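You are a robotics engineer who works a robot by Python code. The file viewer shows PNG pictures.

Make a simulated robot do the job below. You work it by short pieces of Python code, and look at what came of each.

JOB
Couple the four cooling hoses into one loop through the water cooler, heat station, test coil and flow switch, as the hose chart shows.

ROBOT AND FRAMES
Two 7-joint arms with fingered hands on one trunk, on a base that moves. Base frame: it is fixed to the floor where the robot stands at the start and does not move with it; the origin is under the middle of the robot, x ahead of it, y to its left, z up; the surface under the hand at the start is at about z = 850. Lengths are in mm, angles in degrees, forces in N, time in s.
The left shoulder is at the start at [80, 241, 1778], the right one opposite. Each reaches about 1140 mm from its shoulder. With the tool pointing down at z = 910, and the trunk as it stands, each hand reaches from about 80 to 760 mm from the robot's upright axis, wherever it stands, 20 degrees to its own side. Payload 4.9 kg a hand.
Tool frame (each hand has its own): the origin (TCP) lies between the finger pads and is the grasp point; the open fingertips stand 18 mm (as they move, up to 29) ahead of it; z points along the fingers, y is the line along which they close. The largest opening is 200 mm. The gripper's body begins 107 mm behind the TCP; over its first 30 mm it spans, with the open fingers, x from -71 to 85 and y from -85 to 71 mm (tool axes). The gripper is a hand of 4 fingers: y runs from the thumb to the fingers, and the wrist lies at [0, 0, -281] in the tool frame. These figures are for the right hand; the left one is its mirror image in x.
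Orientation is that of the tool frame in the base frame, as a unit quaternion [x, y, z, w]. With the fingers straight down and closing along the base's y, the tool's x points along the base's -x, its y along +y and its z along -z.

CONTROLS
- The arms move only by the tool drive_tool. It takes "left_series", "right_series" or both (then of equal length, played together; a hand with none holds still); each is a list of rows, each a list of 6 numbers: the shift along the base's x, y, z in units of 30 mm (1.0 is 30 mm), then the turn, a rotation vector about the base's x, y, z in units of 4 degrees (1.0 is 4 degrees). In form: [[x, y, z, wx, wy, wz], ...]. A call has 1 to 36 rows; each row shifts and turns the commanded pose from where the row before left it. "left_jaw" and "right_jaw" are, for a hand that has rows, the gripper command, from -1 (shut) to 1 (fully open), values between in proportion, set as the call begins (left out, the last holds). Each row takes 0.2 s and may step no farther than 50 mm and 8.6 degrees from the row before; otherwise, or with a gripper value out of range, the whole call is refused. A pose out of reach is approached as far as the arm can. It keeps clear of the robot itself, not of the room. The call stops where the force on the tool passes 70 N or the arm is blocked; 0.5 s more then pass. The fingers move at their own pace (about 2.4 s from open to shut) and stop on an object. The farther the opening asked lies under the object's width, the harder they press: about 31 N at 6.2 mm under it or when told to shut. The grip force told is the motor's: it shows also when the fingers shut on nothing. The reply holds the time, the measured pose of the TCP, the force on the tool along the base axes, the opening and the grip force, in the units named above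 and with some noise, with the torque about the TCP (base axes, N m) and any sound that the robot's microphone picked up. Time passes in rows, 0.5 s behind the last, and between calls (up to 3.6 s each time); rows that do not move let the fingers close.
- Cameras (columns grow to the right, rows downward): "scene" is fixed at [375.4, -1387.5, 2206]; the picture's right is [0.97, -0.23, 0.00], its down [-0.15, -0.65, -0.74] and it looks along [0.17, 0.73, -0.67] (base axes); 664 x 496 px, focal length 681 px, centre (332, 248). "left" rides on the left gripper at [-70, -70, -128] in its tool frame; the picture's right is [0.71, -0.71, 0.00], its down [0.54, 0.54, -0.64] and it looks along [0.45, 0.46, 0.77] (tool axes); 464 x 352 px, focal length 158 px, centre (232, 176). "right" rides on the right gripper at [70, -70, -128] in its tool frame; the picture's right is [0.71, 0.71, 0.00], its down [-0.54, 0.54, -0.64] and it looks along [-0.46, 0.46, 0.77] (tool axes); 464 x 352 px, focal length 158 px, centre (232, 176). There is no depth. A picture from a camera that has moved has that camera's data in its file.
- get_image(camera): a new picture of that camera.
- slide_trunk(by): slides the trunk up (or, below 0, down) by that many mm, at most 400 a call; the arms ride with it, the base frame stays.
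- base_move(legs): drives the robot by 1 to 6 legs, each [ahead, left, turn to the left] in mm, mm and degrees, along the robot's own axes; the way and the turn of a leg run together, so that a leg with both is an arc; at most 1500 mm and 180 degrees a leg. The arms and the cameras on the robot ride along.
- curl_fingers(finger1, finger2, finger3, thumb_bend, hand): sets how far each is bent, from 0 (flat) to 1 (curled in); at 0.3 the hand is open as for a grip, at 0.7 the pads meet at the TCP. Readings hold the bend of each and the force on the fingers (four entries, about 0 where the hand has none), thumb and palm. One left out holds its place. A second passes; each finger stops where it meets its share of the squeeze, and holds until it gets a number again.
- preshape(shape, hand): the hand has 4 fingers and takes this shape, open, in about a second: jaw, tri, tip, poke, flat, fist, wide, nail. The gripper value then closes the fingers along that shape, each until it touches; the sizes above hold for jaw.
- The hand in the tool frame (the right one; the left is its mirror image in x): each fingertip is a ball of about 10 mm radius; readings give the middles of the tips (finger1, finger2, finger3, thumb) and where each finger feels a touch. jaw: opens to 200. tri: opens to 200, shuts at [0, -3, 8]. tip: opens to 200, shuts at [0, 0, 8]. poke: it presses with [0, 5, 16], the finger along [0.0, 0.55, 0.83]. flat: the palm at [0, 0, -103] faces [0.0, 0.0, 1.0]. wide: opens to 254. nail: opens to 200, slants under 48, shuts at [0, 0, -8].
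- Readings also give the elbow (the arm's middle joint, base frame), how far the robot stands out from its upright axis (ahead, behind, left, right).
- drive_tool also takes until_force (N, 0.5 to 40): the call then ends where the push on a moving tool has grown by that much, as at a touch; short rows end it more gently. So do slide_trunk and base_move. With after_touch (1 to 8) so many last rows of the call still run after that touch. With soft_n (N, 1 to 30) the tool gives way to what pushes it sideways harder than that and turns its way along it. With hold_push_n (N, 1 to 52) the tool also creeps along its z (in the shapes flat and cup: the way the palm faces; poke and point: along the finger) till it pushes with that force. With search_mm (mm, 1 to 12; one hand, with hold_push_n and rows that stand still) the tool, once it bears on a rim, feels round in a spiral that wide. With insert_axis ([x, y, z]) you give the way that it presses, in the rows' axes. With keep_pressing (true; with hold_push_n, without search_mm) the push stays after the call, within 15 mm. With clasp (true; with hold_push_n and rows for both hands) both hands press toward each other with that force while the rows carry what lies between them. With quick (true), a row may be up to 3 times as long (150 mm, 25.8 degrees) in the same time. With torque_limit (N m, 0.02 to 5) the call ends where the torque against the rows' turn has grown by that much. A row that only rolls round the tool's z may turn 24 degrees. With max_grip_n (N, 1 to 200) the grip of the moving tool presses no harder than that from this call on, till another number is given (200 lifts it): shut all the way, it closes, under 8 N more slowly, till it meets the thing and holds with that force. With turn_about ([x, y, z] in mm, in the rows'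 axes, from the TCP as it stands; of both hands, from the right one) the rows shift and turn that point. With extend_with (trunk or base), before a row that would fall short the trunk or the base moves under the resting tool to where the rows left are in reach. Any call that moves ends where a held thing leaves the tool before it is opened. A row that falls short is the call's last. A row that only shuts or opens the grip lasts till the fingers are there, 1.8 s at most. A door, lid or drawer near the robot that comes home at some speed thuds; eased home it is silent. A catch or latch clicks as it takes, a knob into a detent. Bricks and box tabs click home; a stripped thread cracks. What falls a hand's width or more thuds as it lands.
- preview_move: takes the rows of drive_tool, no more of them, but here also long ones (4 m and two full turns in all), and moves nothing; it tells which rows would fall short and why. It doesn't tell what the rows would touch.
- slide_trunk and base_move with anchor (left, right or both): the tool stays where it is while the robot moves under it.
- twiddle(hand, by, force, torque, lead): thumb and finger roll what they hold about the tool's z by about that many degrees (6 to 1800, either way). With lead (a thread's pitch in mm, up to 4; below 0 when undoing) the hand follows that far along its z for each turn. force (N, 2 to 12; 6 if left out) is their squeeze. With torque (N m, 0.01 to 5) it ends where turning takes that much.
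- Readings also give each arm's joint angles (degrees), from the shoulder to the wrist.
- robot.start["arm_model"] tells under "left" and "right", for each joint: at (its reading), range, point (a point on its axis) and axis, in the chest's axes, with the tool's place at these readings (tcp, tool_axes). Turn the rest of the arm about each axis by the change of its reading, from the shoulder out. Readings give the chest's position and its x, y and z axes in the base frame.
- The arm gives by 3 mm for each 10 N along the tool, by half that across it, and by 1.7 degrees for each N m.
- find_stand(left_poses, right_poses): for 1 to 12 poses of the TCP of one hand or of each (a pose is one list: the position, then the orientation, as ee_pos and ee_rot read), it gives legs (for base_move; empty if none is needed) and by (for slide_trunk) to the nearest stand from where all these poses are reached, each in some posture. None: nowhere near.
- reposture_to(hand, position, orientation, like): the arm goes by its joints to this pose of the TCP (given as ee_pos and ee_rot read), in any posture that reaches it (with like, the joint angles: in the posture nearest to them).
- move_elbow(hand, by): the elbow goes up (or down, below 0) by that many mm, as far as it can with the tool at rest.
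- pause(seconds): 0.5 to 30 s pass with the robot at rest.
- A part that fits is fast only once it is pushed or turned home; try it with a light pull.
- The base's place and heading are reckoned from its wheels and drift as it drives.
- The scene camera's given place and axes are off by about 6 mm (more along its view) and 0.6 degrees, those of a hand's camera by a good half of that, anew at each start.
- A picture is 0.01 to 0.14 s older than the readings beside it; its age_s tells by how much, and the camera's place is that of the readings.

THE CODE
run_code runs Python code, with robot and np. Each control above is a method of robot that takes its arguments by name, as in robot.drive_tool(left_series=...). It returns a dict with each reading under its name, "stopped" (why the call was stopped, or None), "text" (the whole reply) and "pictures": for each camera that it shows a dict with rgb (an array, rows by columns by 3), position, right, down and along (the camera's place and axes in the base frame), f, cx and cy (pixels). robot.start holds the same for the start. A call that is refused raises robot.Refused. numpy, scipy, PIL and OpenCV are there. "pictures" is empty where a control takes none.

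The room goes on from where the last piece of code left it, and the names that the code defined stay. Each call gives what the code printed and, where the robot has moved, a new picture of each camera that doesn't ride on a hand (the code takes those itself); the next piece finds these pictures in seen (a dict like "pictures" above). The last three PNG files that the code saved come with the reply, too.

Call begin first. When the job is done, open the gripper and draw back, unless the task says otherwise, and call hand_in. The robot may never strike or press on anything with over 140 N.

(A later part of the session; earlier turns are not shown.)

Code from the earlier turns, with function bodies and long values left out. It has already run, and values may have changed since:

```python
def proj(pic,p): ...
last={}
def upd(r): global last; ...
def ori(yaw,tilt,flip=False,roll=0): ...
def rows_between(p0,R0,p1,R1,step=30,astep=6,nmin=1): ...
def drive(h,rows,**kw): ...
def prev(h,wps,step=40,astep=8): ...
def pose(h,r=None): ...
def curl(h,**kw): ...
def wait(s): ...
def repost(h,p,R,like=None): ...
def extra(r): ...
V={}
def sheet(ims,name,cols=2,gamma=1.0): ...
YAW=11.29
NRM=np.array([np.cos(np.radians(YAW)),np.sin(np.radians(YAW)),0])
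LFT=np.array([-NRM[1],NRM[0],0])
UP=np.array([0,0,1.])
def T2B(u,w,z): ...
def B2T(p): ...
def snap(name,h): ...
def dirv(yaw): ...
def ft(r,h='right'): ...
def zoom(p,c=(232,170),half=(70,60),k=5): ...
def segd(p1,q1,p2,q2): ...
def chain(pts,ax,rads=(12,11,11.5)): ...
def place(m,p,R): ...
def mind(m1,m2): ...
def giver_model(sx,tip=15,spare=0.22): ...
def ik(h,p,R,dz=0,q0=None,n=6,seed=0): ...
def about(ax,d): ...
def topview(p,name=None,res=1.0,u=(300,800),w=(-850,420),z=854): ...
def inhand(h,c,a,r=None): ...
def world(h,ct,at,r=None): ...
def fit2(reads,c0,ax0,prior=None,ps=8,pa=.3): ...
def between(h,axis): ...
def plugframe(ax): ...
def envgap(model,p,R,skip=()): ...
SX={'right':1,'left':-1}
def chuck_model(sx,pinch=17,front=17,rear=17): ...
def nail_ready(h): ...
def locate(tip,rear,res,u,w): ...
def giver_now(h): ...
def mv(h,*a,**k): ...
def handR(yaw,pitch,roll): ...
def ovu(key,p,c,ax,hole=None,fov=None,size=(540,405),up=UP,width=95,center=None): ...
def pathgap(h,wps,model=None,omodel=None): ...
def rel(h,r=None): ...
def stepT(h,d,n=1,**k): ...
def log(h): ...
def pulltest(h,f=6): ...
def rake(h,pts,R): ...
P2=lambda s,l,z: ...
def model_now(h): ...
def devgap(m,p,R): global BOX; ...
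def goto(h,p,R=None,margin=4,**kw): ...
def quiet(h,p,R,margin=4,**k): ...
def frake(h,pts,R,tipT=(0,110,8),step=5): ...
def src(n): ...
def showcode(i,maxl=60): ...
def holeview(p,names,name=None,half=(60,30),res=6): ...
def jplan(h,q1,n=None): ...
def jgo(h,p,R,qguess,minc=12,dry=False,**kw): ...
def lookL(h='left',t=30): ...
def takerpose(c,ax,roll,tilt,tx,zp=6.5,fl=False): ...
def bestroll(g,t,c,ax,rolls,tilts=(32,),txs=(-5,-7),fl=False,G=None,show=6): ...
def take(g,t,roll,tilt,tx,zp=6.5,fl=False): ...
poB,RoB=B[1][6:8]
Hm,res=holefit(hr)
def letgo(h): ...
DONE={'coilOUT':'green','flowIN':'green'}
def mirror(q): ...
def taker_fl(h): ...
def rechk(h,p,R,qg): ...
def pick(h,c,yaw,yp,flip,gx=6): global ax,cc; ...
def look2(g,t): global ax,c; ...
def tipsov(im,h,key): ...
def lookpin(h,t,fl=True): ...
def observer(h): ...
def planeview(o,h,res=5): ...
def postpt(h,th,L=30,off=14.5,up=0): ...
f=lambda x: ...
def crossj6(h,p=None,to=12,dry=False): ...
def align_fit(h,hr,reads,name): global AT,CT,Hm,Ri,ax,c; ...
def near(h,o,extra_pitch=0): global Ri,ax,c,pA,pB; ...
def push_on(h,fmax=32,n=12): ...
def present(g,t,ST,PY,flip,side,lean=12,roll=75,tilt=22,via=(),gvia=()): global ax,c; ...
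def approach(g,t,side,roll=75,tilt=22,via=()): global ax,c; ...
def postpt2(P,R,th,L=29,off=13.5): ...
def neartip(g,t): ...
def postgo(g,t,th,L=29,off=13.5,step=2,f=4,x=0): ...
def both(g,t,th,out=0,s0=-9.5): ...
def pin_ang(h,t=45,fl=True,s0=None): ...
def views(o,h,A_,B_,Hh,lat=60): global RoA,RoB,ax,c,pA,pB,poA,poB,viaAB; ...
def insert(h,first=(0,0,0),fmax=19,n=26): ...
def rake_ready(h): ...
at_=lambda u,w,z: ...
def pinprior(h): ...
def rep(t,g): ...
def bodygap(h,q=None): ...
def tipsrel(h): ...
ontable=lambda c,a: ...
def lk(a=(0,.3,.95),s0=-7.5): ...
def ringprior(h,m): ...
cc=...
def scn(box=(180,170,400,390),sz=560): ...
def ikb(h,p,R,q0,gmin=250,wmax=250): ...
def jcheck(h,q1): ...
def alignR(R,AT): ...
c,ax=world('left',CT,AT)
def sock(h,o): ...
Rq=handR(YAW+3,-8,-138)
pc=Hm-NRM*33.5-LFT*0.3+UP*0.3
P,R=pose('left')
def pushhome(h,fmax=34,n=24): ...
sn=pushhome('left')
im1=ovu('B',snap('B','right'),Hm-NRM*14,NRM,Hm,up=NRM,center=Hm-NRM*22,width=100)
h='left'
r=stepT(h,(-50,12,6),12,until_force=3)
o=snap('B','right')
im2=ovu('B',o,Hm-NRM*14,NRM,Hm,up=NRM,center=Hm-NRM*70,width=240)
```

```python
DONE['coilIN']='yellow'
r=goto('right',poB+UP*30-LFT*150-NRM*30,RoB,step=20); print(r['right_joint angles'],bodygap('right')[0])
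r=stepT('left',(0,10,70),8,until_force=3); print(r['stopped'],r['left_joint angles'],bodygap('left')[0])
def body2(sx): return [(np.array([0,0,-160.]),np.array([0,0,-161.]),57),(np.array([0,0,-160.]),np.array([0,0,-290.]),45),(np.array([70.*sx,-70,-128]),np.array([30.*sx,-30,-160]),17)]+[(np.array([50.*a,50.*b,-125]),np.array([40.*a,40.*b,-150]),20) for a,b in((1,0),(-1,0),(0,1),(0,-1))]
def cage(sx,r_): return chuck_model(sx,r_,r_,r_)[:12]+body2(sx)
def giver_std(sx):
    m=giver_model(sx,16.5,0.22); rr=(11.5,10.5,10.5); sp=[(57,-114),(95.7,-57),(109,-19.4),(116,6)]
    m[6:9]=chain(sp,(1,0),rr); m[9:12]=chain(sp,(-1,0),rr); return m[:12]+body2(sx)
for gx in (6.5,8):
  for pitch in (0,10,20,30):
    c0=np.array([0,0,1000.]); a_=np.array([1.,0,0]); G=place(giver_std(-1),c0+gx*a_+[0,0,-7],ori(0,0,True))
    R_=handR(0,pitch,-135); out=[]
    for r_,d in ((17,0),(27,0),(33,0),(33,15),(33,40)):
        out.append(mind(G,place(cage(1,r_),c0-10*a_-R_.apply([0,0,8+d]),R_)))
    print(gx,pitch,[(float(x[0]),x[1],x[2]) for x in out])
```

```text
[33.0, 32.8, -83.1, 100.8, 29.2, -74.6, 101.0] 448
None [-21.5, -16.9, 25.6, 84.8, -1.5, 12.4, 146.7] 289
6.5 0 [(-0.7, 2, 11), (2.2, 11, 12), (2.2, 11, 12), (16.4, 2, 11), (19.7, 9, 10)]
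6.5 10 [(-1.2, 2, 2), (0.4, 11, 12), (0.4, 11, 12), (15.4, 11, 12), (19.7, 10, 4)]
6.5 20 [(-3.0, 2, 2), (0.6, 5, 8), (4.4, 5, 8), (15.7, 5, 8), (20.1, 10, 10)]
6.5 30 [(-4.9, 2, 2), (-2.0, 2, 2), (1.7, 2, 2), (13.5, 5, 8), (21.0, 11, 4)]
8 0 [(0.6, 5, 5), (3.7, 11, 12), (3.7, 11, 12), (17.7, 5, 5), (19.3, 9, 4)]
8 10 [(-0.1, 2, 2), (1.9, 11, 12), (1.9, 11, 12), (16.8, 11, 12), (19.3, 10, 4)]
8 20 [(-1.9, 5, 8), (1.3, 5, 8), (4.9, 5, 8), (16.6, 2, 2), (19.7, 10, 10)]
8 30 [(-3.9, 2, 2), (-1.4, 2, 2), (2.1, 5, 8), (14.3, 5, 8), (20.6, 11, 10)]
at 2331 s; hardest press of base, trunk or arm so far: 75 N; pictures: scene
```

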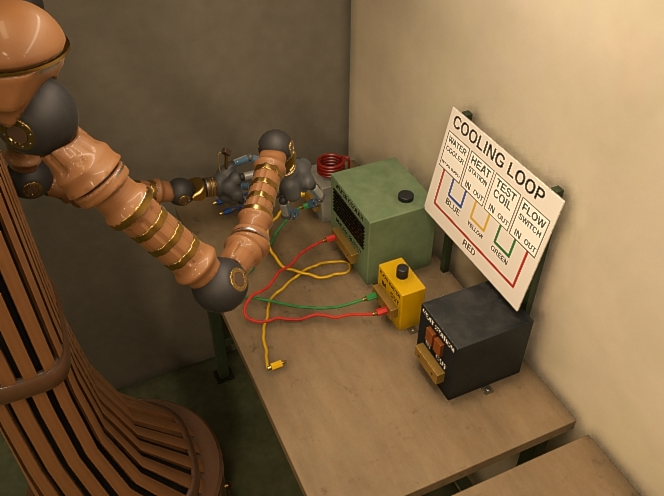

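```python
r=upd(robot.base_move(legs=[[0,-300,0]])); print(r['stopped'],B2T(r['chest position']),r['robot x, y, heading'])
print(B2T(r['left_ee_pos']),B2T(r['right_ee_pos']))
r=goto('right',T2B(580,-640,1060),handR(YAW+10,-60,90)); print(r['right_joint angles'],bodygap('right'))
Rt=handR(YAW,-8,-135); pt=T2B(600,-620,1000)
for qg in ([0,-10,0,85,0,15,-135],[0,-10,0,85,-60,15,-75]):
    e,q2=ikb('right',pt,Rt,qg); print(e); jcheck('right',q2)
Rv=about(LFT,-15)*ori(YAW,0,True); pv_=T2B(520,-250,1020)
for qg in ([0,0,0,100,0,-80,0],[0,0,0,100,0,-80,90],[0,0,0,100,0,-80,-90]):
    e,q1=ikb('left',pv_,Rv,qg); print(e); jcheck('left',q1)
```

```text
None [ -23.13 -427.44 1653.7 ] [57.1, -432.3, 10.7]
[625.56 -83.99 992.1 ] [ 614.94 -345.58 1090.9 ]
  goto err [ 0.93 -2.53 -1.5 ] 0.2 ["right joints allow a turn about the tool's z of: [70.0, -360.0]", 'hardest press of base, trunk or arm so far: 75 N', 'stops so far: 5, the hardest at 89 N']
[90.1, 28.6, -114.6, 116.1, 14.9, -74.1, 113.1] (438, array([ 112., -443., -401.]), array([ 465., -232., -350.]))
0.6
[  -6.1  -17.2   -3.8   87.5   38.    14.7 -172. ] env (43.8, 2, 2) other 294.5 body 227 elbow w -653 [[575, -645, 1062], [678, -546, 1141], [733, -475, 1201], [749, -445, 1215], [733, -456, 1173], [681, -512, 1089], [600, -620, 1000]]
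0.6
[  -6.1  -17.2   -3.8   87.5   38.    14.7 -172. ] env (43.8, 2, 2) other 294.5 body 227 elbow w -653 [[575, -645, 1062], [678, -546, 1141], [733, -475, 1201], [749, -445, 1215], [733, -456, 1173], [681, -512, 1089], [600, -620, 1000]]
0.0
[ -9.2  -6.1   1.9 113.4  -1.7 -92.5 -82.2] env (68.9, 0, 11) other 246.3 body 250 elbow w -143 [[620, -89, 997], [635, -118, 980], [638, -148, 969], [630, -176, 966], [609, -203, 972], [579, -226, 985], [540, -244, 1008]]
0.0
[ -9.2  -6.1   1.9 113.4  -1.7 -92.5 -82.2] env (68.9, 0, 11) other 246.3 body 250 elbow w -143 [[620, -89, 997], [635, -118, 980], [638, -148, 969], [630, -176, 966], [609, -203, 972], [579, -226, 985], [540, -244, 1008]]
0.0
[ -9.2  -6.1   1.9 113.4  -1.7 -92.5 -82.2] env (68.9, 0, 11) other 246.3 body 250 elbow w -143 [[620, -89, 997], [635, -118, 980], [638, -148, 969], [630, -176, 966], [609, -203, 972], [579, -226, 985], [540, -244, 1008]]
at 2337 s; hardest press of base, trunk or arm so far: 75 N; pictures: scene
```

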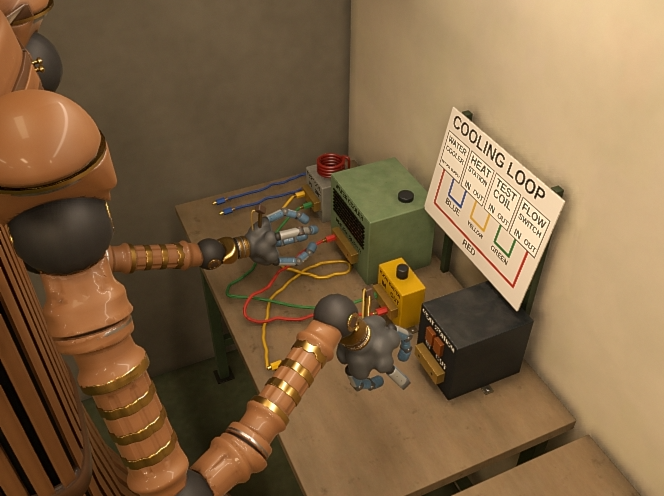

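```python
ST=T2B(600,-440,945); PY=YAW+10
Rt=handR(PY,-12,45); ptk=ST-10*dirv(PY)-Rt.apply([0,0,8])
for d in (0,70):
    e,q2=ikb('right',ptk-Rt.apply([0,0,d]),Rt,[0,-10,0,85,0,15,45]); print(e,q2,bodygap('right',q2))
e,q=ikb('left',ST,ori(PY,0,True),[0,0,0,100,0,-80,-80]); print(e,q,bodygap('left',q))
e,q=ikb('left',T2B(422,-375,857),ori(YAW,0,True),[0,0,0,100,0,-80,-80]); print(e,q,bodygap('left',q))
r=upd(robot.move_elbow(hand='right',by=-40)); print(r['stopped'],r['right_joint angles'],bodygap('right'))
pt=T2B(590,-680,990)
e,q2=ikb('right',pt,handR(YAW+5,-10,45),[0,-10,0,85,0,15,45],gmin=270); print(e); jcheck('right',q2)
P,R=pose('right'); e,q3=ikb('right',P,R,[0,5,0,116,0,-80,90],gmin=275); print(e); jcheck('right',q3)
```

```text
0.0 [-45.3 -10.1   7.3  76.3  71.8  28.  -17. ] (250, array([  52., -275., -448.]), array([ 340.,  -55., -650.]))
0.0 [-61.9 -18.8  11.7  85.3  84.1  38.2 -23. ] (250, array([  32., -341., -437.]), array([ 273.,  -67., -635.]))
0.0 [ 21.6  46.2 -92.2  73.3  47.9 -76.9 -21.7] (502, array([ 388.,  318., -308.]), array([ 627.,    0., -428.]))
0.0 [-28.6  -4.9   3.1  90.9   0.4 -86.1 -63.8] (249, array([  78.,  239., -448.]), array([ 448.,   63., -517.]))
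None [101.6, 19.1, -117.8, 116.0, 11.7, -76.5, 101.7] (383, array([  85., -377., -429.]), array([ 465., -232., -351.]))
0.0
[-14.1 -19.4  11.3  88.7 -15.8  10.8  63.8] env (24.7, 5, 2) other 356.7 body 225 elbow w -650 [[577, -644, 1061], [682, -615, 1126], [740, -589, 1166], [757, -573, 1166], [738, -573, 1128], [690, -592, 1069], [627, -638, 1012]]
0.0
[-28.1  -7.   23.7 115.3   5.8 -79.1  84.9] env (107.0, 2, 2) other 376.9 body 260 elbow w -673 [[577, -644, 1061], [645, -619, 1131], [676, -589, 1172], [676, -567, 1175], [652, -564, 1145], [615, -588, 1099], [580, -642, 1059]]
at 2338 s; hardest press of base, trunk or arm so far: 75 N; pictures: scene
```

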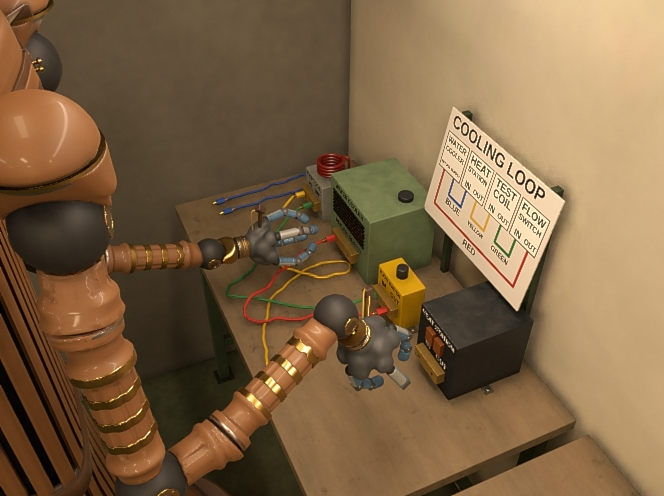

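```python
def jrun(h,q1,**kw):
    ps=jplan(h,q1); rows=[]
    for (a,A),(b,B) in zip(ps[:-1],ps[1:]): rows+=rows_between(a,A,b,B,30,7)
    r=drive(h,rows,**kw); print(r[h+'_joint angles'],B2T(r[h+'_ee_pos']),bodygap(h)[0]); return r
try: r=repost('right',P,R,q3)
except robot.Refused as e: print(e)
print(bodygap('right'))
if not last['stopped']:
    r=goto('right',T2B(600,-700,965),handR(YAW+5,-35,45)); print(r['right_joint angles'],bodygap('right'))
    r=crossj6('right',p=pose('right')[0]+UP*5,to=15); print(bodygap('right'))
    e,q1=ikb('left',pv_,Rv,[0,0,0,100,0,-80,-80],gmin=270); chk=jcheck('left',q1)
    if chk[0]>20 and chk[2]>240: jrun('left',q1)
```

```text
None [694.5, -515.7, 1058.7] [-23.7, -7.2, 20.1, 115.9, 6.2, -79.4, 84.0] [174.2, -673.4, 1205.6]
(272, array([  64., -264., -449.]), array([ 466., -234., -351.]))
[-34.7, -19.3, 28.4, 99.6, 7.5, -27.3, 47.2] (322, array([  -7., -325., -435.]), array([ 395., -285., -527.]))
[-36. -20.  27.  84.   8.  15.  47.] [ 0.98  0.1  -0.16] (72.2, 3, 11)
[-35.8, -20.0, 26.8, 83.5, 8.4, 15.3, 46.4] [ 597.77 -700.79  970.7 ]
(326, array([ -10., -328., -433.]), array([ 349., -295., -638.]))
[-33.3  -6.7  24.1 113.3   0.2 -92.6 -79.5] env (71.8, 5, 0) other 286.2 body 270 elbow w -145 [[620, -90, 997], [639, -114, 984], [644, -141, 975], [635, -168, 973], [613, -195, 977], [580, -221, 990], [536, -243, 1011]]
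[-90.7, -23.1, 65.0, 113.5, 13.1, -89.5, -57.7] [ 524.62 -245.86 1015.8 ] 401
at 2363 s; hardest press of base, trunk or arm so far: 75 N; pictures: scene
```

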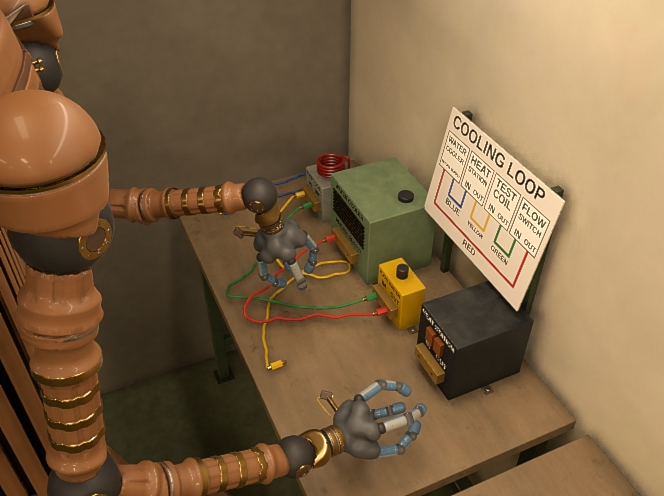

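```python
nail_ready('left')
W=[(T2B(440,-375,950),ori(YAW,0,True))]
print(prev('left',W+[(T2B(422,-375,857),ori(YAW,0,True)),(T2B(422,-375,900),ori(YAW,0,True)),(ST,ori(PY,0,True))])[:200],pathgap('left',W,model_now('left'),place(model_now('right'),*pose('right'))))
r=mv('left',*W[0]); wait(.5); print(r['left_joint angles'],bodygap('left'))
a=snap('t','left'); topview(a,'a.png',4,u=(340,600),w=(-480,-240),z=857.4)
```

```text
bend [0.0, 0.7, 0.0, 0.59] f2 [0.9, 24.5, -8.5] th [-0.2, -24.7, -8.1] F [0.0, 0.0, 0.0, 0.0, 0.1, 0.1] w 30.5 ft [1.0, 0.4, -0.4] z 1015.9
every row is in reach
left fingertips at the last pose, as now bent (base frame): [[540.0, -367.0, 958.0], [684.0, -336.0, 952.0], [809.0, -261.0, 956.0], [666.0, -290.0, 952.0]] ((93.6, 2, 1), 138.8)
[-89.0, -8.0, 57.7, 103.2, 6.6, -98.8, -57.1] (295, array([ 109.,  279., -445.]), array([ 460.,   60., -421.]))
at 2375 s; hardest press of base, trunk or arm so far: 75 N; pictures: scene, a.png
```

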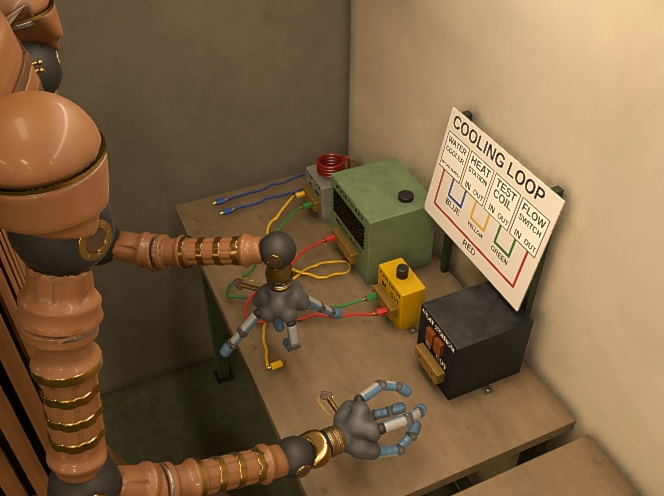

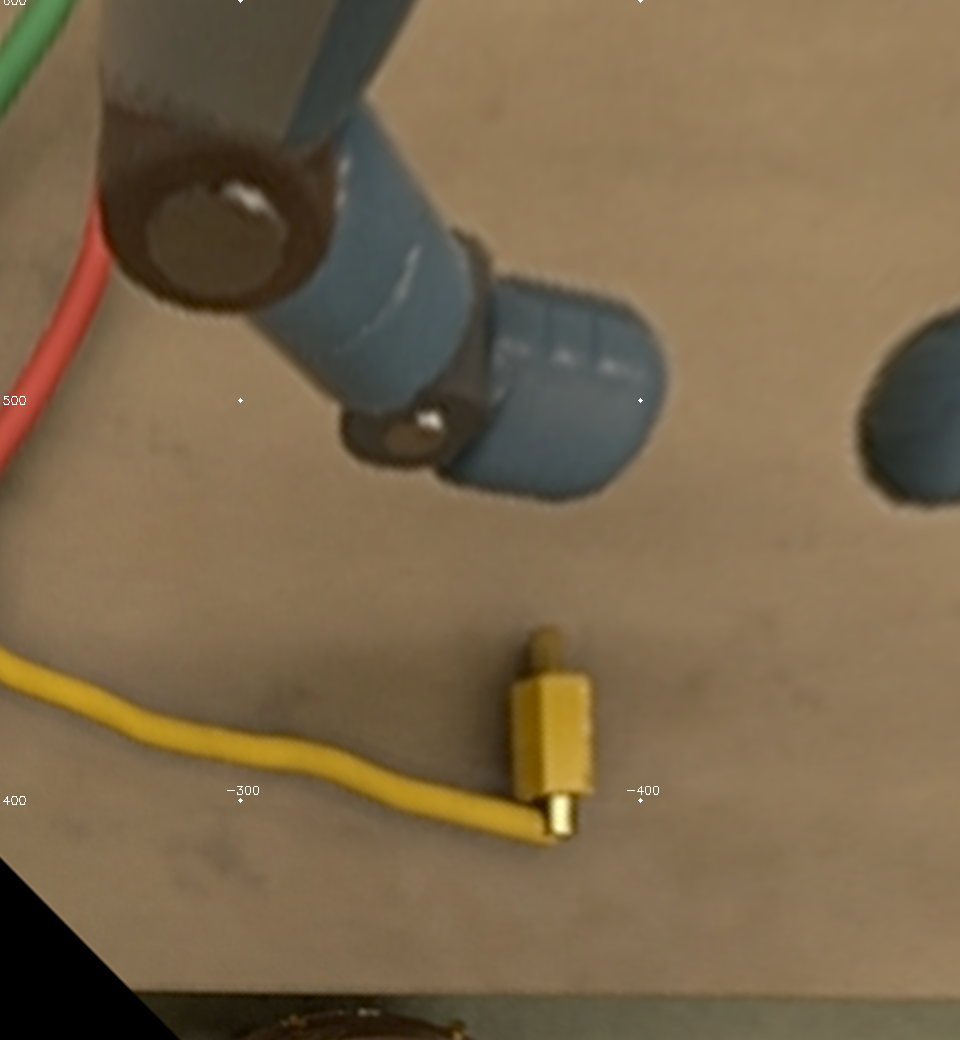

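```python
c,yaw=locate((546,628),(563,838),4,(340,600),(-480,-240))
ok=pick('left',c,yaw,yaw-1.5,True,gx=7.5)
```

```text
plug [ 415.01 -378.77  857.4 ] yaw 15.9 len 52.7
gap (154.0, 8, 5) (0.0, 29.0, array([-21.,  -5.,  -4.,  91.,  -0., -86., -61.]), array([  54., -200., 1206.]))
touch [487.9, -288.0, 852.1] [ 488.34 -288.13  857.4 ] [0.1, 1.1, 0.1, 0.0, 1.1, 0.1]
  bend [0.15, 0.72, 0.1, 0.62] tips [[-131.7, -0.1, -0.8], [0.5, 18.0, -9.3], [136.4, 0.0, -5.8], [-0.6, -17.2, -7.9]] F [0.0, 3.3, 2.7, 0.0, 3.4, 0.0] ft [1.1, 0.9, 1.8] z 851.5
  bend [0.18, 0.72, 0.13, 0.62] tips [[-127.3, -0.4, 1.1], [0.5, 18.0, -9.3], [132.8, 0.0, -2.0], [-0.6, -17.2, -7.9]] F [0.0, 3.0, 0.0, 0.0, 3.3, 0.1] ft [0.4, -0.4, -0.3] z 881.4
16.4 4.6
True
  bend [0.25, 0.73, 0.19, 0.62] tips [[-116.5, 0.4, 6.8], [0.5, 16.6, -9.3], [126.2, 1.1, 1.7], [0.5, -16.4, -8.5]] F [0.0, 6.2, 0.0, 0.0, 6.6, 0.0] ft [0.6, -0.1, -0.3] z 881.8
[None, [-1.0, 9.5, -6.8], None, [-0.3, -8.8, -6.1]]
at 2387 s; hardest press of base, trunk or arm so far: 75 N; pictures: scene, a.png
```

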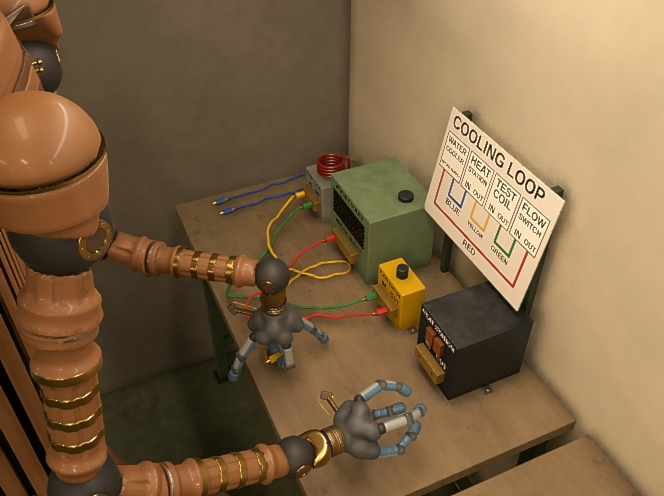

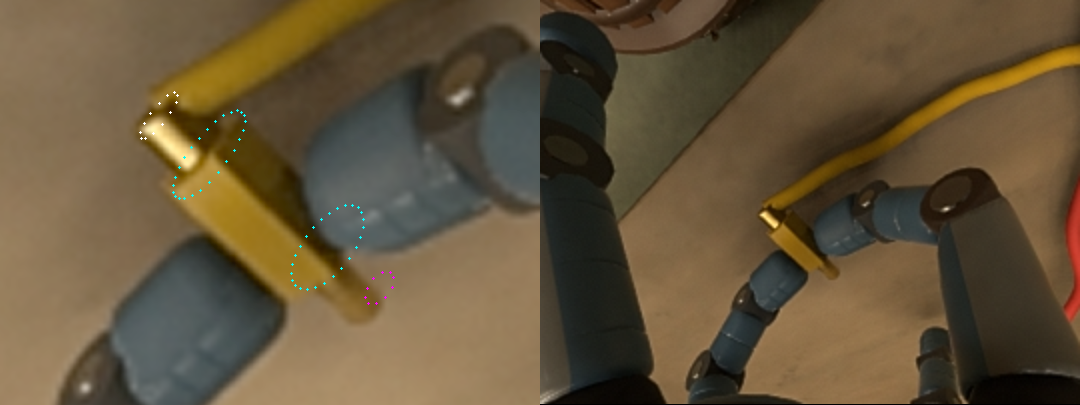

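```python
cc,aa=fit2({'L':[(28,366,312),(-14,205,158),(-24.5,157,117)]},cc,ax,between('left',1)); CT,AT=inhand('left',cc,aa); print(CT,AT)
CT=np.array([-7.0,0.3,-6.0]); AT=np.array([1,0.05,0.0]); AT/=np.linalg.norm(AT)
ST=T2B(590,-445,945); PY=YAW+10
Rg=ori(PY,0,True); pg=ST-Rg.apply(CT)
r=mv('left',T2B(470,-385,935),Rg,step=10,astep=3); r=mv('left',T2B(580,-400,1050),Rg,step=12,astep=3); ft(r,'left'); print(r['left_joint angles'],bodygap('left')[0])
drive('right',[[0]*6]*2,max_grip_n=200); curl('right',finger1=0.605,finger2=0.605,finger3=0.605,thumb_bend=0.605); ft(wait(1.5),'right')
def takeX(c,a,roll,pitch=-12,s=-8.5,back=0):
    yw=np.degrees(np.arctan2(a[1],a[0])); R=handR(yw,np.degrees(np.arcsin(a[2]))+pitch,roll); return c+(s-back)*a-R.apply([0,0,7.5]),R
pt,Rt=takeX(ST,Rg.apply(AT),45,back=48)
W=[(pt-LFT*150+UP*10,Rt),(pt,Rt)]
def gnow(h): return giver_now(h)[:12]+place(body2(SX[h]),*pose(h))
print(pathgap('right',W,cage(1,34),gnow('left')),prev('right',W+[takeX(ST,Rg.apply(AT),45)])[:80])
print(pathgap('left',[(pg+UP*105,Rg),(pg,Rg)],giver_std(-1),place(cage(1,34),pt,Rt)),prev('left',[(pg+UP*105,Rg),(pg,Rg)])[:80])
```

```text
fit [ 478.29 -290.19  889.63] [0.99 0.16 0.02] res [-0.2  0.   0.7  0.3 -0.6 -0.2 -0.3  0.   0.7  0.3  0.1  0.2]
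[-9.56 -0.66 -7.83] [ 1.    0.09 -0.02]
  bend [0.26, 0.73, 0.26, 0.62] tips [[-116.1, 0.3, 6.3], [0.9, 15.9, -7.3], [115.0, 0.2, 7.1], [0.4, -16.0, -9.5]] F [0.0, 6.2, 0.0, 0.0, 6.3, 0.0] ft [-1.1, 0.2, 0.1] z 1050.2
[-64.0, 23.4, 57.1, 94.1, -20.7, -106.1, -76.0] 207
  bend [0.6, 0.6, 0.6, 0.6] tips [[34.3, -0.7, 7.8], [0.3, 35.6, 8.1], [-35.4, -0.3, 7.3], [0.0, -34.9, 9.3]] F [0.1, 0.0, 0.0, 0.1, 0.0, 0.0] ft [-0.2, -1.0, 0.6] z 970.0
((48.9, 3, 11), 17.6) every row is in reach
right fingertips at the last pose, as now bent (base frame
((29.9, 8, 5), 15.7) every row is in reach
left fingertips at the last pose, as now bent (base frame)
at 2397 s; hardest press of base, trunk or arm so far: 75 N; pictures: scene
```

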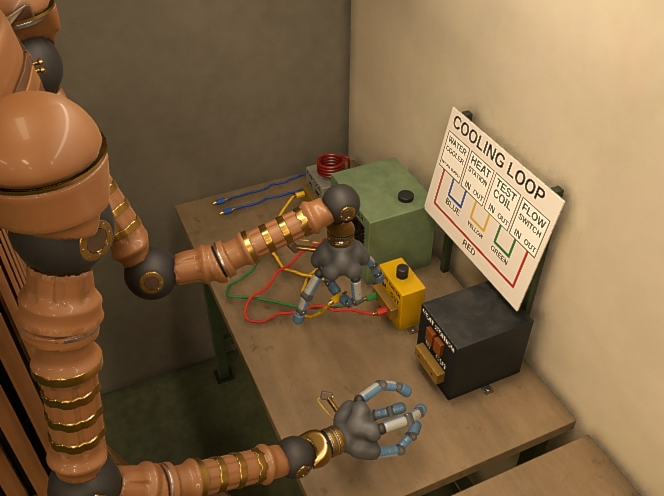

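```python
print(bodygap('left'))
r=mv('left',pg+UP*105,Rg,step=10,astep=3); print(r['left_joint angles'],bodygap('left'))
for w_ in W:
    r=goto('right',*w_,step=15,fine=True); print(r['right_joint angles'],bodygap('right'))
    if r['stopped']: break
if not r['stopped']:
    r=goto('left',pg,Rg,step=6,fine=True,until_force=3); wait(.5); ft(last,'left'); print(r['left_joint angles'],bodygap('left'))
    look2('left','right')
```

```text
(206, array([ 192.,   75., -400.]), array([ 597.,   37., -320.]))
[-62.5, 27.2, 54.6, 87.9, -22.3, -103.0, -73.6] (215, array([ 208.,   53., -386.]), array([ 615.,   -3., -325.]))
[-12.3, -24.6, 0.5, 89.2, 14.7, 13.9, 31.8] (256, array([ -70., -276., -425.]), array([ 278., -203., -637.]))
[8.7, -20.6, -29.2, 82.1, 39.0, 20.0, 0.3] (168, array([ -44., -205., -432.]), array([ 278.,  -55., -645.]))
  bend [0.26, 0.73, 0.26, 0.63] tips [[-116.1, 0.3, 6.3], [-0.8, 16.1, -9.7], [115.0, 0.2, 7.1], [-0.1, -14.6, -9.2]] F [0.0, 6.7, 0.0, 0.1, 6.2, 0.0] ft [0.2, -0.6, 0.0] z 939.1
[-60.7, 26.6, 56.4, 73.6, -22.3, -89.4, -71.5] (221, array([ 212.,   62., -388.]), array([ 619.,   -8., -431.]))
at 2411 s; hardest press of base, trunk or arm so far: 75 N; pictures: scene, a.png
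```

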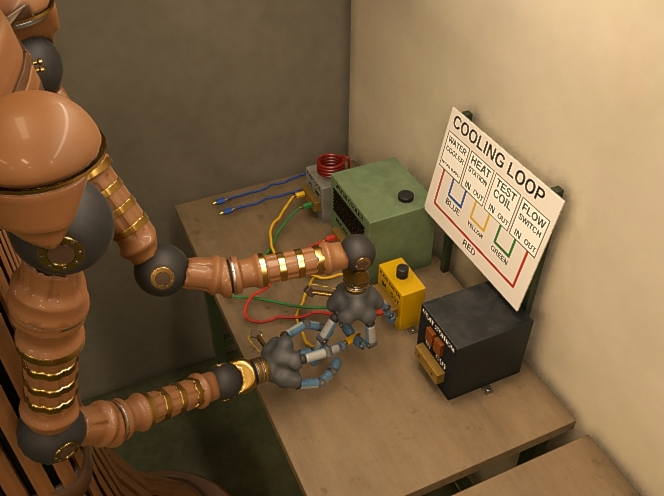

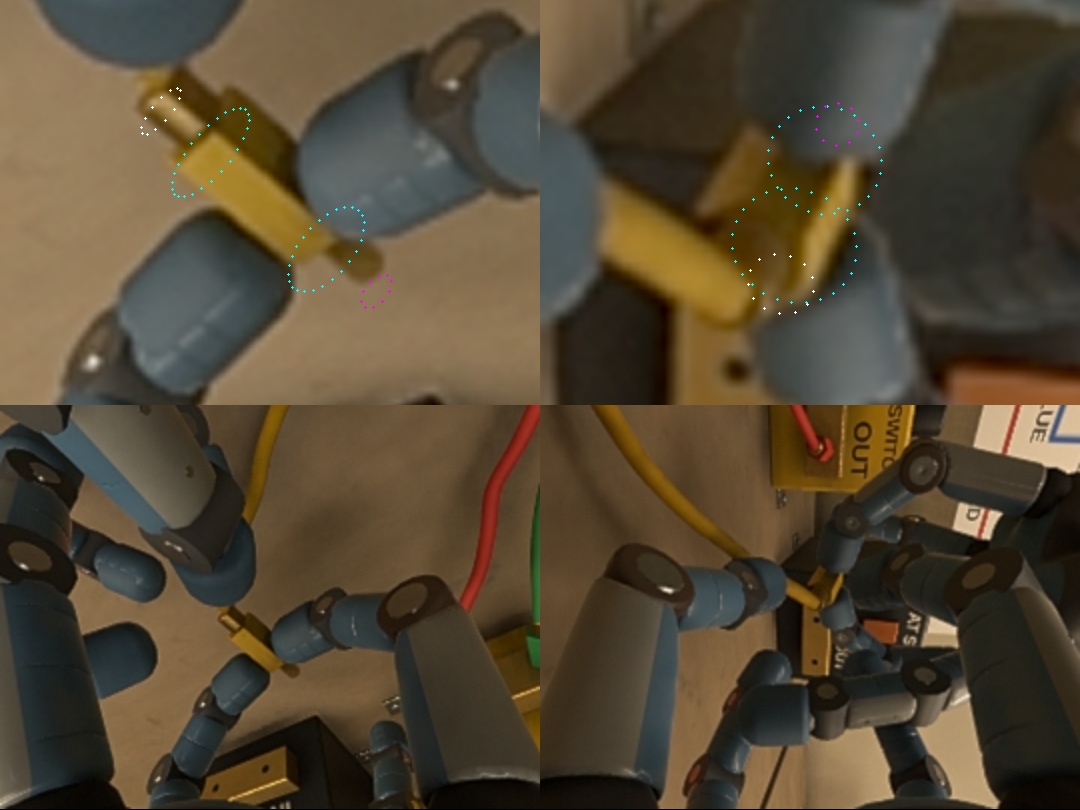

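```python
print(extra(last))
cc,aa=fit2({'G':[(28,366,264),(14,318,228),(-14,215,132),(-24.5,163,100)],'T':[(-24.5,212,290),(-14,228,235)]},c,ax,between('left',1)); CT,AT=inhand('left',cc,aa); print(CT,AT,B2T(cc),B2T(aa))
def ray(p,uv):
    d=np.array(p['along'])+np.array(p['right'])*(uv[0]-p['cx'])/p['f']+np.array(p['down'])*(uv[1]-p['cy'])/p['f']; return np.array(p['position']),d/np.linalg.norm(d)
def zpx(x,y): return (232-135+x/2,150-101+y/2)
def curve3(pa,pts,pb,poly):
    poly=np.array(poly,float); out=[]
    for uv in pts:
        o,d=ray(pa,uv); best=None
        for t in np.arange(100,400,1.):
            q=proj(pb,o+d*t); e=min(segd(np.r_[q,0],np.r_[q,0.01],np.r_[a,0],np.r_[b,0]) for a,b in zip(poly[:-1],poly[1:]))
            if best is None or e<best[0]: best=(e,o+d*t)
        out.append(best)
    return out
fe=cc-24.5*aa; Pt,Rt_=pose('right')
for e,q in curve3(V['t'],[zpx(245,178),zpx(205,150),zpx(140,100),zpx(100,55)],V['g'],[zpx(225,203),zpx(238,160),zpx(252,112),zpx(262,55),zpx(277,3),zpx(290,-40)]):
    d=plugframe(aa).inv().apply(q-fe); print(round(e,1),B2T(q),'from ferrule (fwd,left,up)',d,'az below left',np.degrees(np.arctan2(-d[2],d[1])).round())
look2('left','right')
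r=upd(robot.move_elbow(hand='right',by=25)); print(r['stopped'],r['right_joint angles'],bodygap('right'))
```

```text
['hardest press of base, trunk or arm so far: 75 N', 'stops so far: 5, the hardest at 89 N']
fit [ 666.2  -320.99  939.93] [ 0.95  0.29 -0.08] res [ 0.2  0.6 -1.1  0.1  2.2 -0.3 -1.4 -0.4  0.3  1.7 -0.4 -1.6 -0.  -0.  -0.6  0.1 -0.2  0.3]
[-7.41  0.49 -0.82] [0.99 0.08 0.07] [ 590.46 -445.2   939.93] [ 0.99  0.1  -0.08]
0.0 [ 557.05 -436.15  922.3 ] from ferrule (fwd,left,up) [ -6.39  12.39 -20.04] az below left 58.0
0.1 [ 545.98 -419.24  904.2 ] from ferrule (fwd,left,up) [-14.29  30.33 -38.78] az below left 52.0
0.1 [ 525.1  -394.35  885.1 ] from ferrule (fwd,left,up) [-31.04  57.21 -59.22] az below left 46.0
0.3 [ 513.7  -378.    878.94] from ferrule (fwd,left,up) [-40.23  74.63 -66.1 ] az below left 42.0
None [8.8, -20.6, -29.2, 82.0, 39.0, 20.0, 0.3] (168, array([ -44., -205., -432.]), array([ 278.,  -55., -646.]))
at 2412 s; hardest press of base, trunk or arm so far: 75 N; pictures: scene, a.png
```

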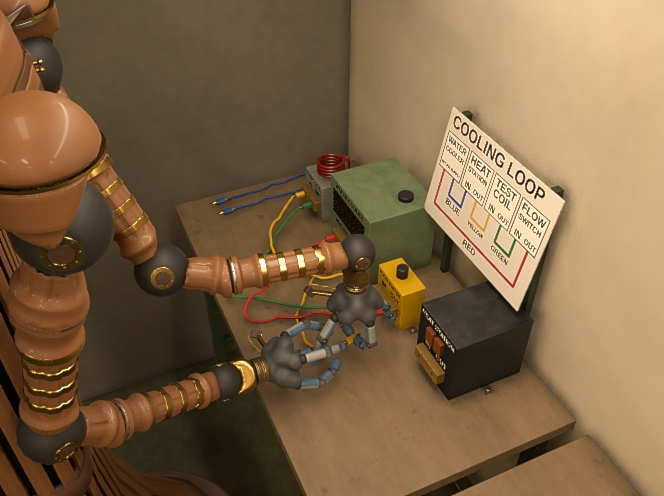

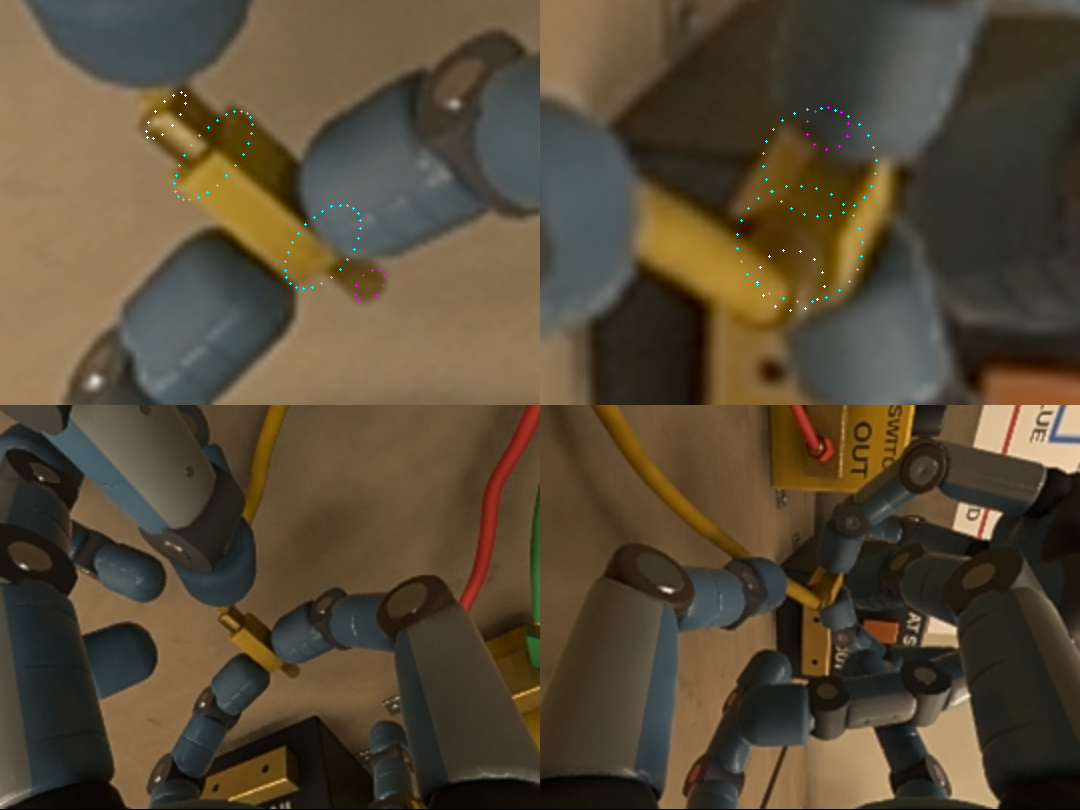

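```python
print(last['left_touch'],last['left_fingertips'])
r=upd(robot.base_move(legs=[[-70,0,0]],anchor='both')); print(r['stopped'],B2T(r['chest position']),extra(r))
for h in ('left','right'): print(B2T(r[h+'_ee_pos']),r[h+'_joint angles'],bodygap(h))
ft(r,'left')
CT=np.array([-8.0,0.3,-5.0]); AT=np.array([0.995,0.08,0.03]); AT/=np.linalg.norm(AT)
c,ax=world('left',CT,AT); Pg,Rg=pose('left')
Rg2=about(ax,22)*Rg; pg2=c-Rg2.apply(CT)
pt2,Rt2=takeX(c,ax,80,back=48)
print(prev('left',[(pg2,Rg2)])[:80],prev('right',[(pt2,Rt2),takeX(c,ax,80)])[:80])
print(ik('left',pg2,Rg2,q0=last['left_joint angles'])[0][:4],envgap(model_now('left'),pg2,Rg2),envgap(model_now('right'),*takeX(c,ax,80)))
G2=place(giver_std(-1),pg2,Rg2)
for ro in (67,74,80,86):
  print(ro,[tuple(map(float,mind(G2,place(cage(1,r_),*takeX(c,ax,ro,back=d))))) for r_,d in ((17,0),(27,0),(34,0),(34,15),(34,48))])
```

```text
[None, [-2.7, 8.0, -2.0], None, [-2.5, -8.2, -1.8]] [[-116.1, 0.3, 6.3], [-0.8, 16.1, -9.7], [115.0, 0.2, 7.1], [-0.1, -14.6, -9.2]]
None [ -92.95 -432.88 1654.8 ] ['hardest press of base, trunk or arm so far: 75 N', 'stops so far: 5, the hardest at 89 N']
[ 598.31 -443.21  939.1 ] [-48.1, 35.6, 51.8, 58.7, -27.9, -83.6, -73.5] (290, array([ 286.,   50., -347.]), array([ 689.,   -8., -430.]))
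[ 530.36 -453.61  946.9 ] [16.1, -12.9, -36.3, 76.5, 44.5, 18.3, -3.1] (191, array([  17., -202., -444.]), array([ 348.,  -55., -646.]))
  bend [0.26, 0.73, 0.26, 0.63] tips [[-116.1, 0.3, 6.3], [-0.8, 16.1, -9.7], [115.0, 0.2, 7.1], [0.7, -13.1, -9.3]] F [0.0, 6.8, 0.0, 0.1, 6.2, 0.1] ft [-0.2, -0.5, 0.6] z 939.1
every row is in reach
left fingertips at the last pose, as now bent (base frame) every row is in reach
right fingertips at the last pose, as now bent (base frame
(0.0, 29.0, array([-44.,  50.,  62.,  31., -68., -78., -58.]), array([ 259., -419., 1380.])) (27.2, 2, 5) (31.5, 3, 11)
67 [(-6.0, 5.0, 2.0), (-4.1, 5.0, 2.0), (-1.8, 5.0, 2.0), (7.4, 5.0, 2.0), (9.5, 9.0, 7.0)]
74 [(-4.7, 5.0, 2.0), (-1.8, 5.0, 2.0), (0.9, 2.0, 8.0), (8.1, 11.0, 3.0), (13.5, 11.0, 4.0)]
80 [(-3.5, 5.0, 2.0), (-1.8, 2.0, 8.0), (-0.5, 2.0, 8.0), (6.9, 11.0, 3.0), (12.8, 11.0, 4.0)]
86 [(-3.5, 2.0, 8.0), (-2.3, 2.0, 8.0), (-1.4, 2.0, 8.0), (6.5, 11.0, 3.0), (12.6, 9.0, 1.0)]
at 2414 s; hardest press of base, trunk or arm so far: 75 N; pictures: scene
```

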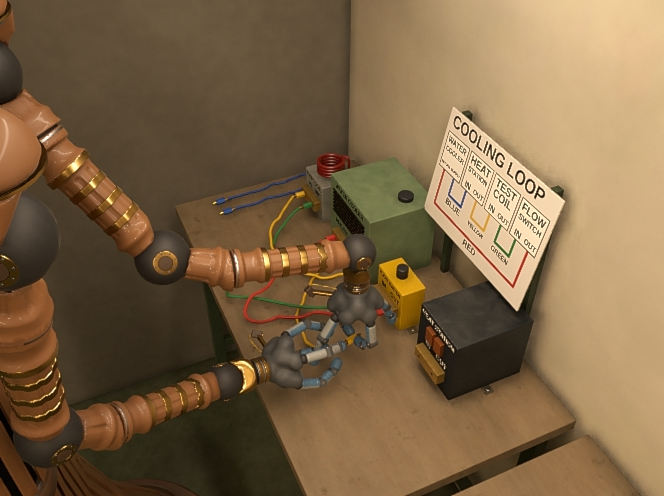

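```python
Pg,Rg=pose('left'); Pt,Rt=pose('right')
pg3=Pg+T2B(12,-8,0); pg3[2]=866; pt3=Pt+T2B(-38,-6,8)
rl=rows_between(Pg,Rg,Pg+T2B(12,-8,-25),Rg,9)+rows_between(Pg+T2B(12,-8,-25),Rg,pg3,Rg,10)
rr=rows_between(Pt,Rt,pt3,Rt,14); rr+=[[0]*6]*(len(rl)-len(rr))
print(envgap(model_now('left'),pg3,Rg),mind(place(giver_std(-1),pg3,Rg),place(cage(1,34),pt3,Rt)))
r=upd(robot.drive_tool(left_series=rl,right_series=rr)); print(r['stopped'],extra(r)); ft(r,'left'); print(r.get('left_touch'))
look2('left','right')
```

```text
(-2.3, 2, 11) (np.float64(2.0), 9, 5)
None ["left joints allow a turn about the tool's z of: [110.0, -250.0]", "right joints allow a turn about the tool's z of: [190.0, 0.0]", 'hardest press of base, trunk or arm so far: 75 N', 'stops so far: 5, the hardest at 89 N']
  bend [0.26, 0.73, 0.26, 0.63] tips [[-115.1, 0.3, 7.5], [-0.8, 16.1, -9.7], [115.0, 0.2, 7.1], [0.7, -13.1, -9.3]] F [0.2, 6.8, 0.6, 0.0, 6.2, 0.1] ft [-0.2, -0.2, 1.1] z 865.2
[None, [-2.1, 8.5, -1.8], [115.1, -0.9, 15.9], [-1.8, -8.1, -3.1]]
at 2416 s; hardest press of base, trunk or arm so far: 75 N; pictures: scene, a.png
```

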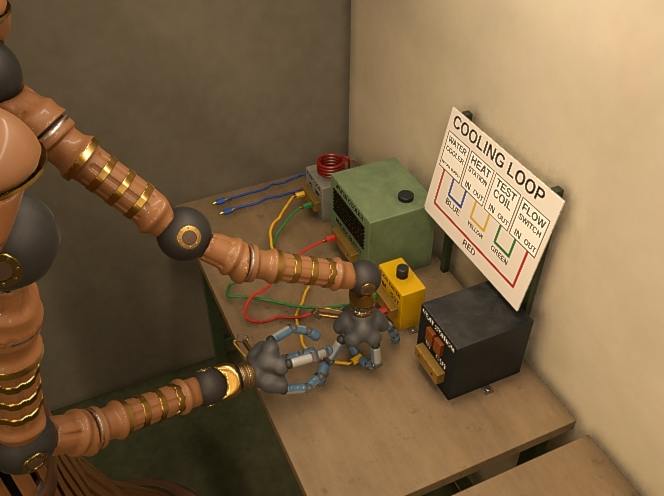

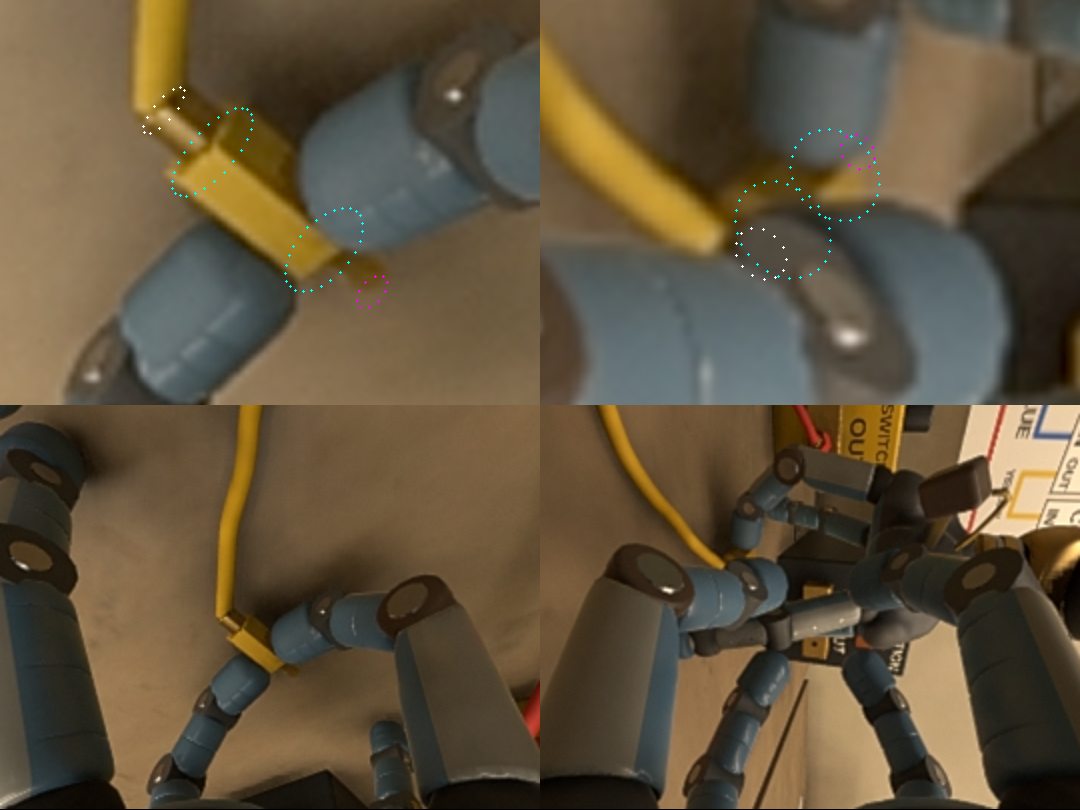

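```python
Pt,Rt=pose('right'); G=gnow('left'); print(bodygap('right'))
for d1,d2 in (((-20,0,25),(-20,-120,40)),((-30,-10,20),(-30,-130,30)),((-10,0,40),(-10,-130,50)),((-25,-15,0),(-25,-130,10))):
    W=[(Pt+T2B(*d1),Rt),(Pt+T2B(*d2),Rt)]; print(d1,pathgap('right',W,cage(1,34),G))
```

```text
(177, array([ -25., -202., -436.]), array([ 310.,  -62., -638.]))
(-20, 0, 25) ((60.0, 3, 11), 6.1)
(-30, -10, 20) ((59.5, 3, 11), 7.2)
(-10, 0, 40) ((61.5, 3, 11), 5.9)
(-25, -15, 0) ((57.5, 3, 11), 6.4)
at 2416 s; hardest press of base, trunk or arm so far: 75 N; pictures: none, as the robot has not moved
```

```python
W=[(Pt+T2B(-10,0,40),Rt),(Pt+T2B(-8,-70,48),Rt),(Pt+T2B(40,-220,30),Rt)]
print(pathgap('right',W,cage(1,34),G))
for w_ in W:
    r=goto('right',*w_,step=8,until_force=4)
    if r['stopped']: break
print(bodygap('right'))
Pg,Rg=pose('left')
r=quiet('left',np.r_[Pg[:2],858.5],Rg,step=1.5,until_force=9); ft(r,'left')
r=drive('left',[[0]*6]*8,left_jaw=-0.70); ft(r,'left')
r=quiet('left',Pg+UP*60,Rg,step=6); wait(.5)
a=snap('t','left'); topview(a,'a.png',4,u=(480,720),w=(-540,-300),z=857.4)
```

```text
((61.5, 3, 11), 5.9)
(346, array([ -13., -355., -427.]), array([ 352., -280., -609.]))
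stopped in row 6 (left hand): the force on the tool changed by as much as was asked; the c [ 611.59 -451.27  863.7 ] [-0.1, -0.2, 3.3]
  bend [0.25, 0.73, 0.26, 0.63] tips [[-116.8, 0.4, 6.2], [-0.8, 16.1, -9.7], [116.3, 0.0, 6.0], [0.7, -13.1, -9.3]] F [1.5, 6.5, 2.2, 0.0, 6.4, 0.1] ft [-0.1, -0.2, 3.3] z 863.7
  bend [0.0, 0.7, 0.0, 0.59] tips [[-146.4, 0.0, -13.8], [0.0, 23.9, -8.1], [145.3, 0.1, -12.9], [-0.4, -24.2, -7.4]] F [0.0, 0.0, 0.0, 0.0, 0.1, 0.0] ft [0.1, 0.5, 0.6] z 864.4
at 2437 s; hardest press of base, trunk or arm so far: 75 N; pictures: scene, a.png
```

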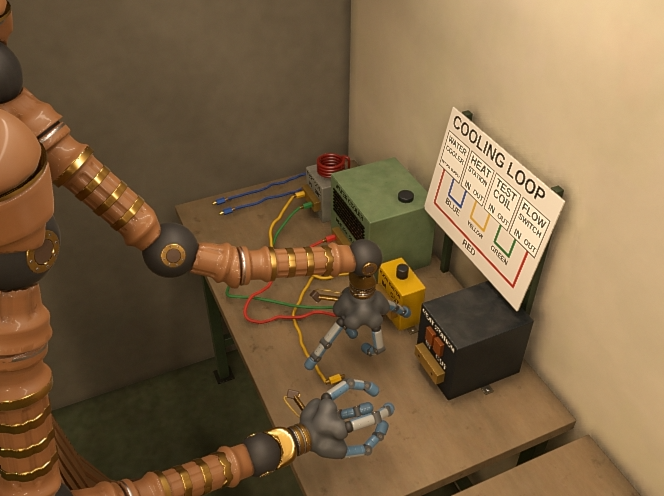

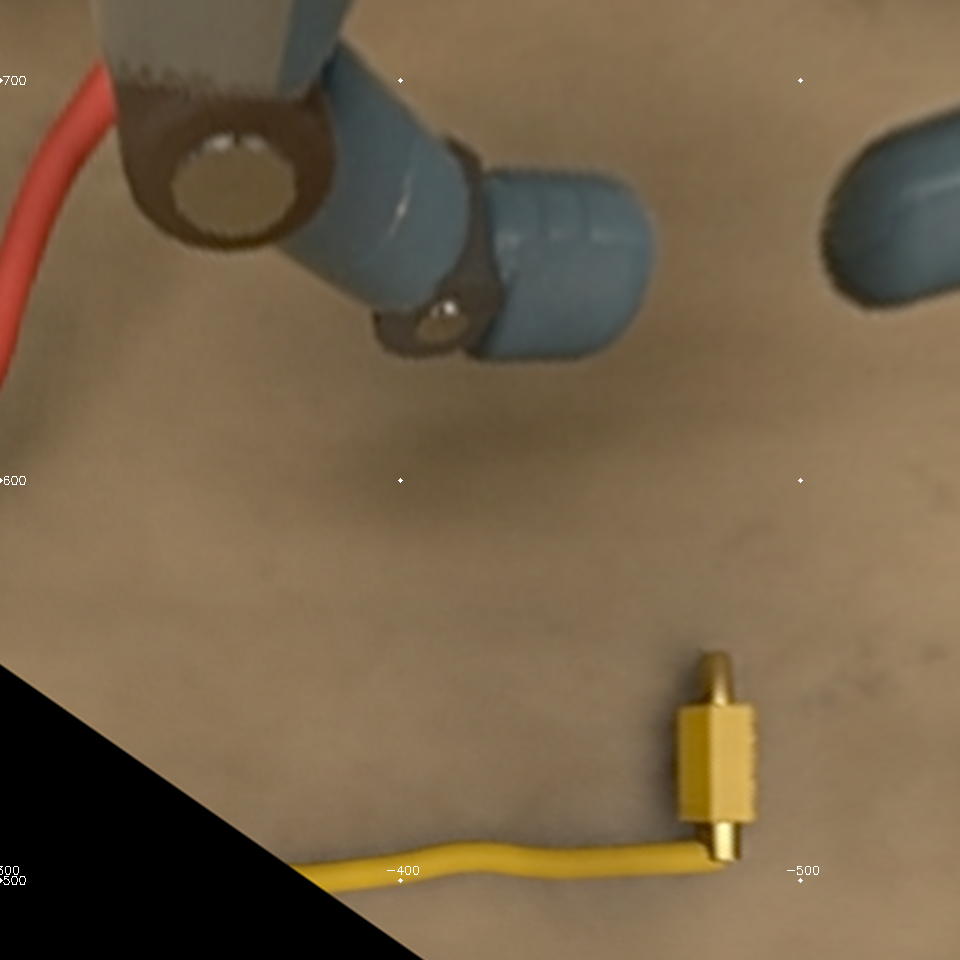

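```python
r=mv('left',T2B(560,-490,950),ori(YAW,0,True)); 
r=upd(robot.base_move(legs=[[-45,45,0]])); print(r['stopped'],B2T(r['chest position']))
r=mv('left',T2B(555,-478,945),ori(YAW,0,True)); wait(.5)
for h in ('left','right'): print(B2T(last[h+'_ee_pos']),last[h+'_joint angles'],bodygap(h))
print(mind(gnow('left'),place(cage(1,34),*pose('right'))))
a=snap('t','left'); topview(a,'a.png',4,u=(440,620),w=(-540,-300),z=857.4)
```

```text
None [-141.11 -386.04 1655.3 ]
[ 558.43 -479.51  945.1 ] [-46.9, 40.5, 45.9, 48.3, -28.3, -80.2, -75.1] (311, array([ 309.,   30., -320.]), array([ 694.,  -85., -424.]))
[ 485.39 -632.36  984.7 ] [-43.7, -22.8, 28.5, 89.2, 40.4, 9.8, 17.5] (345, array([ -13., -355., -427.]), array([ 352., -278., -609.]))
(np.float64(63.7), 0, 2)
at 2442 s; hardest press of base, trunk or arm so far: 75 N; pictures: scene, a.png
```

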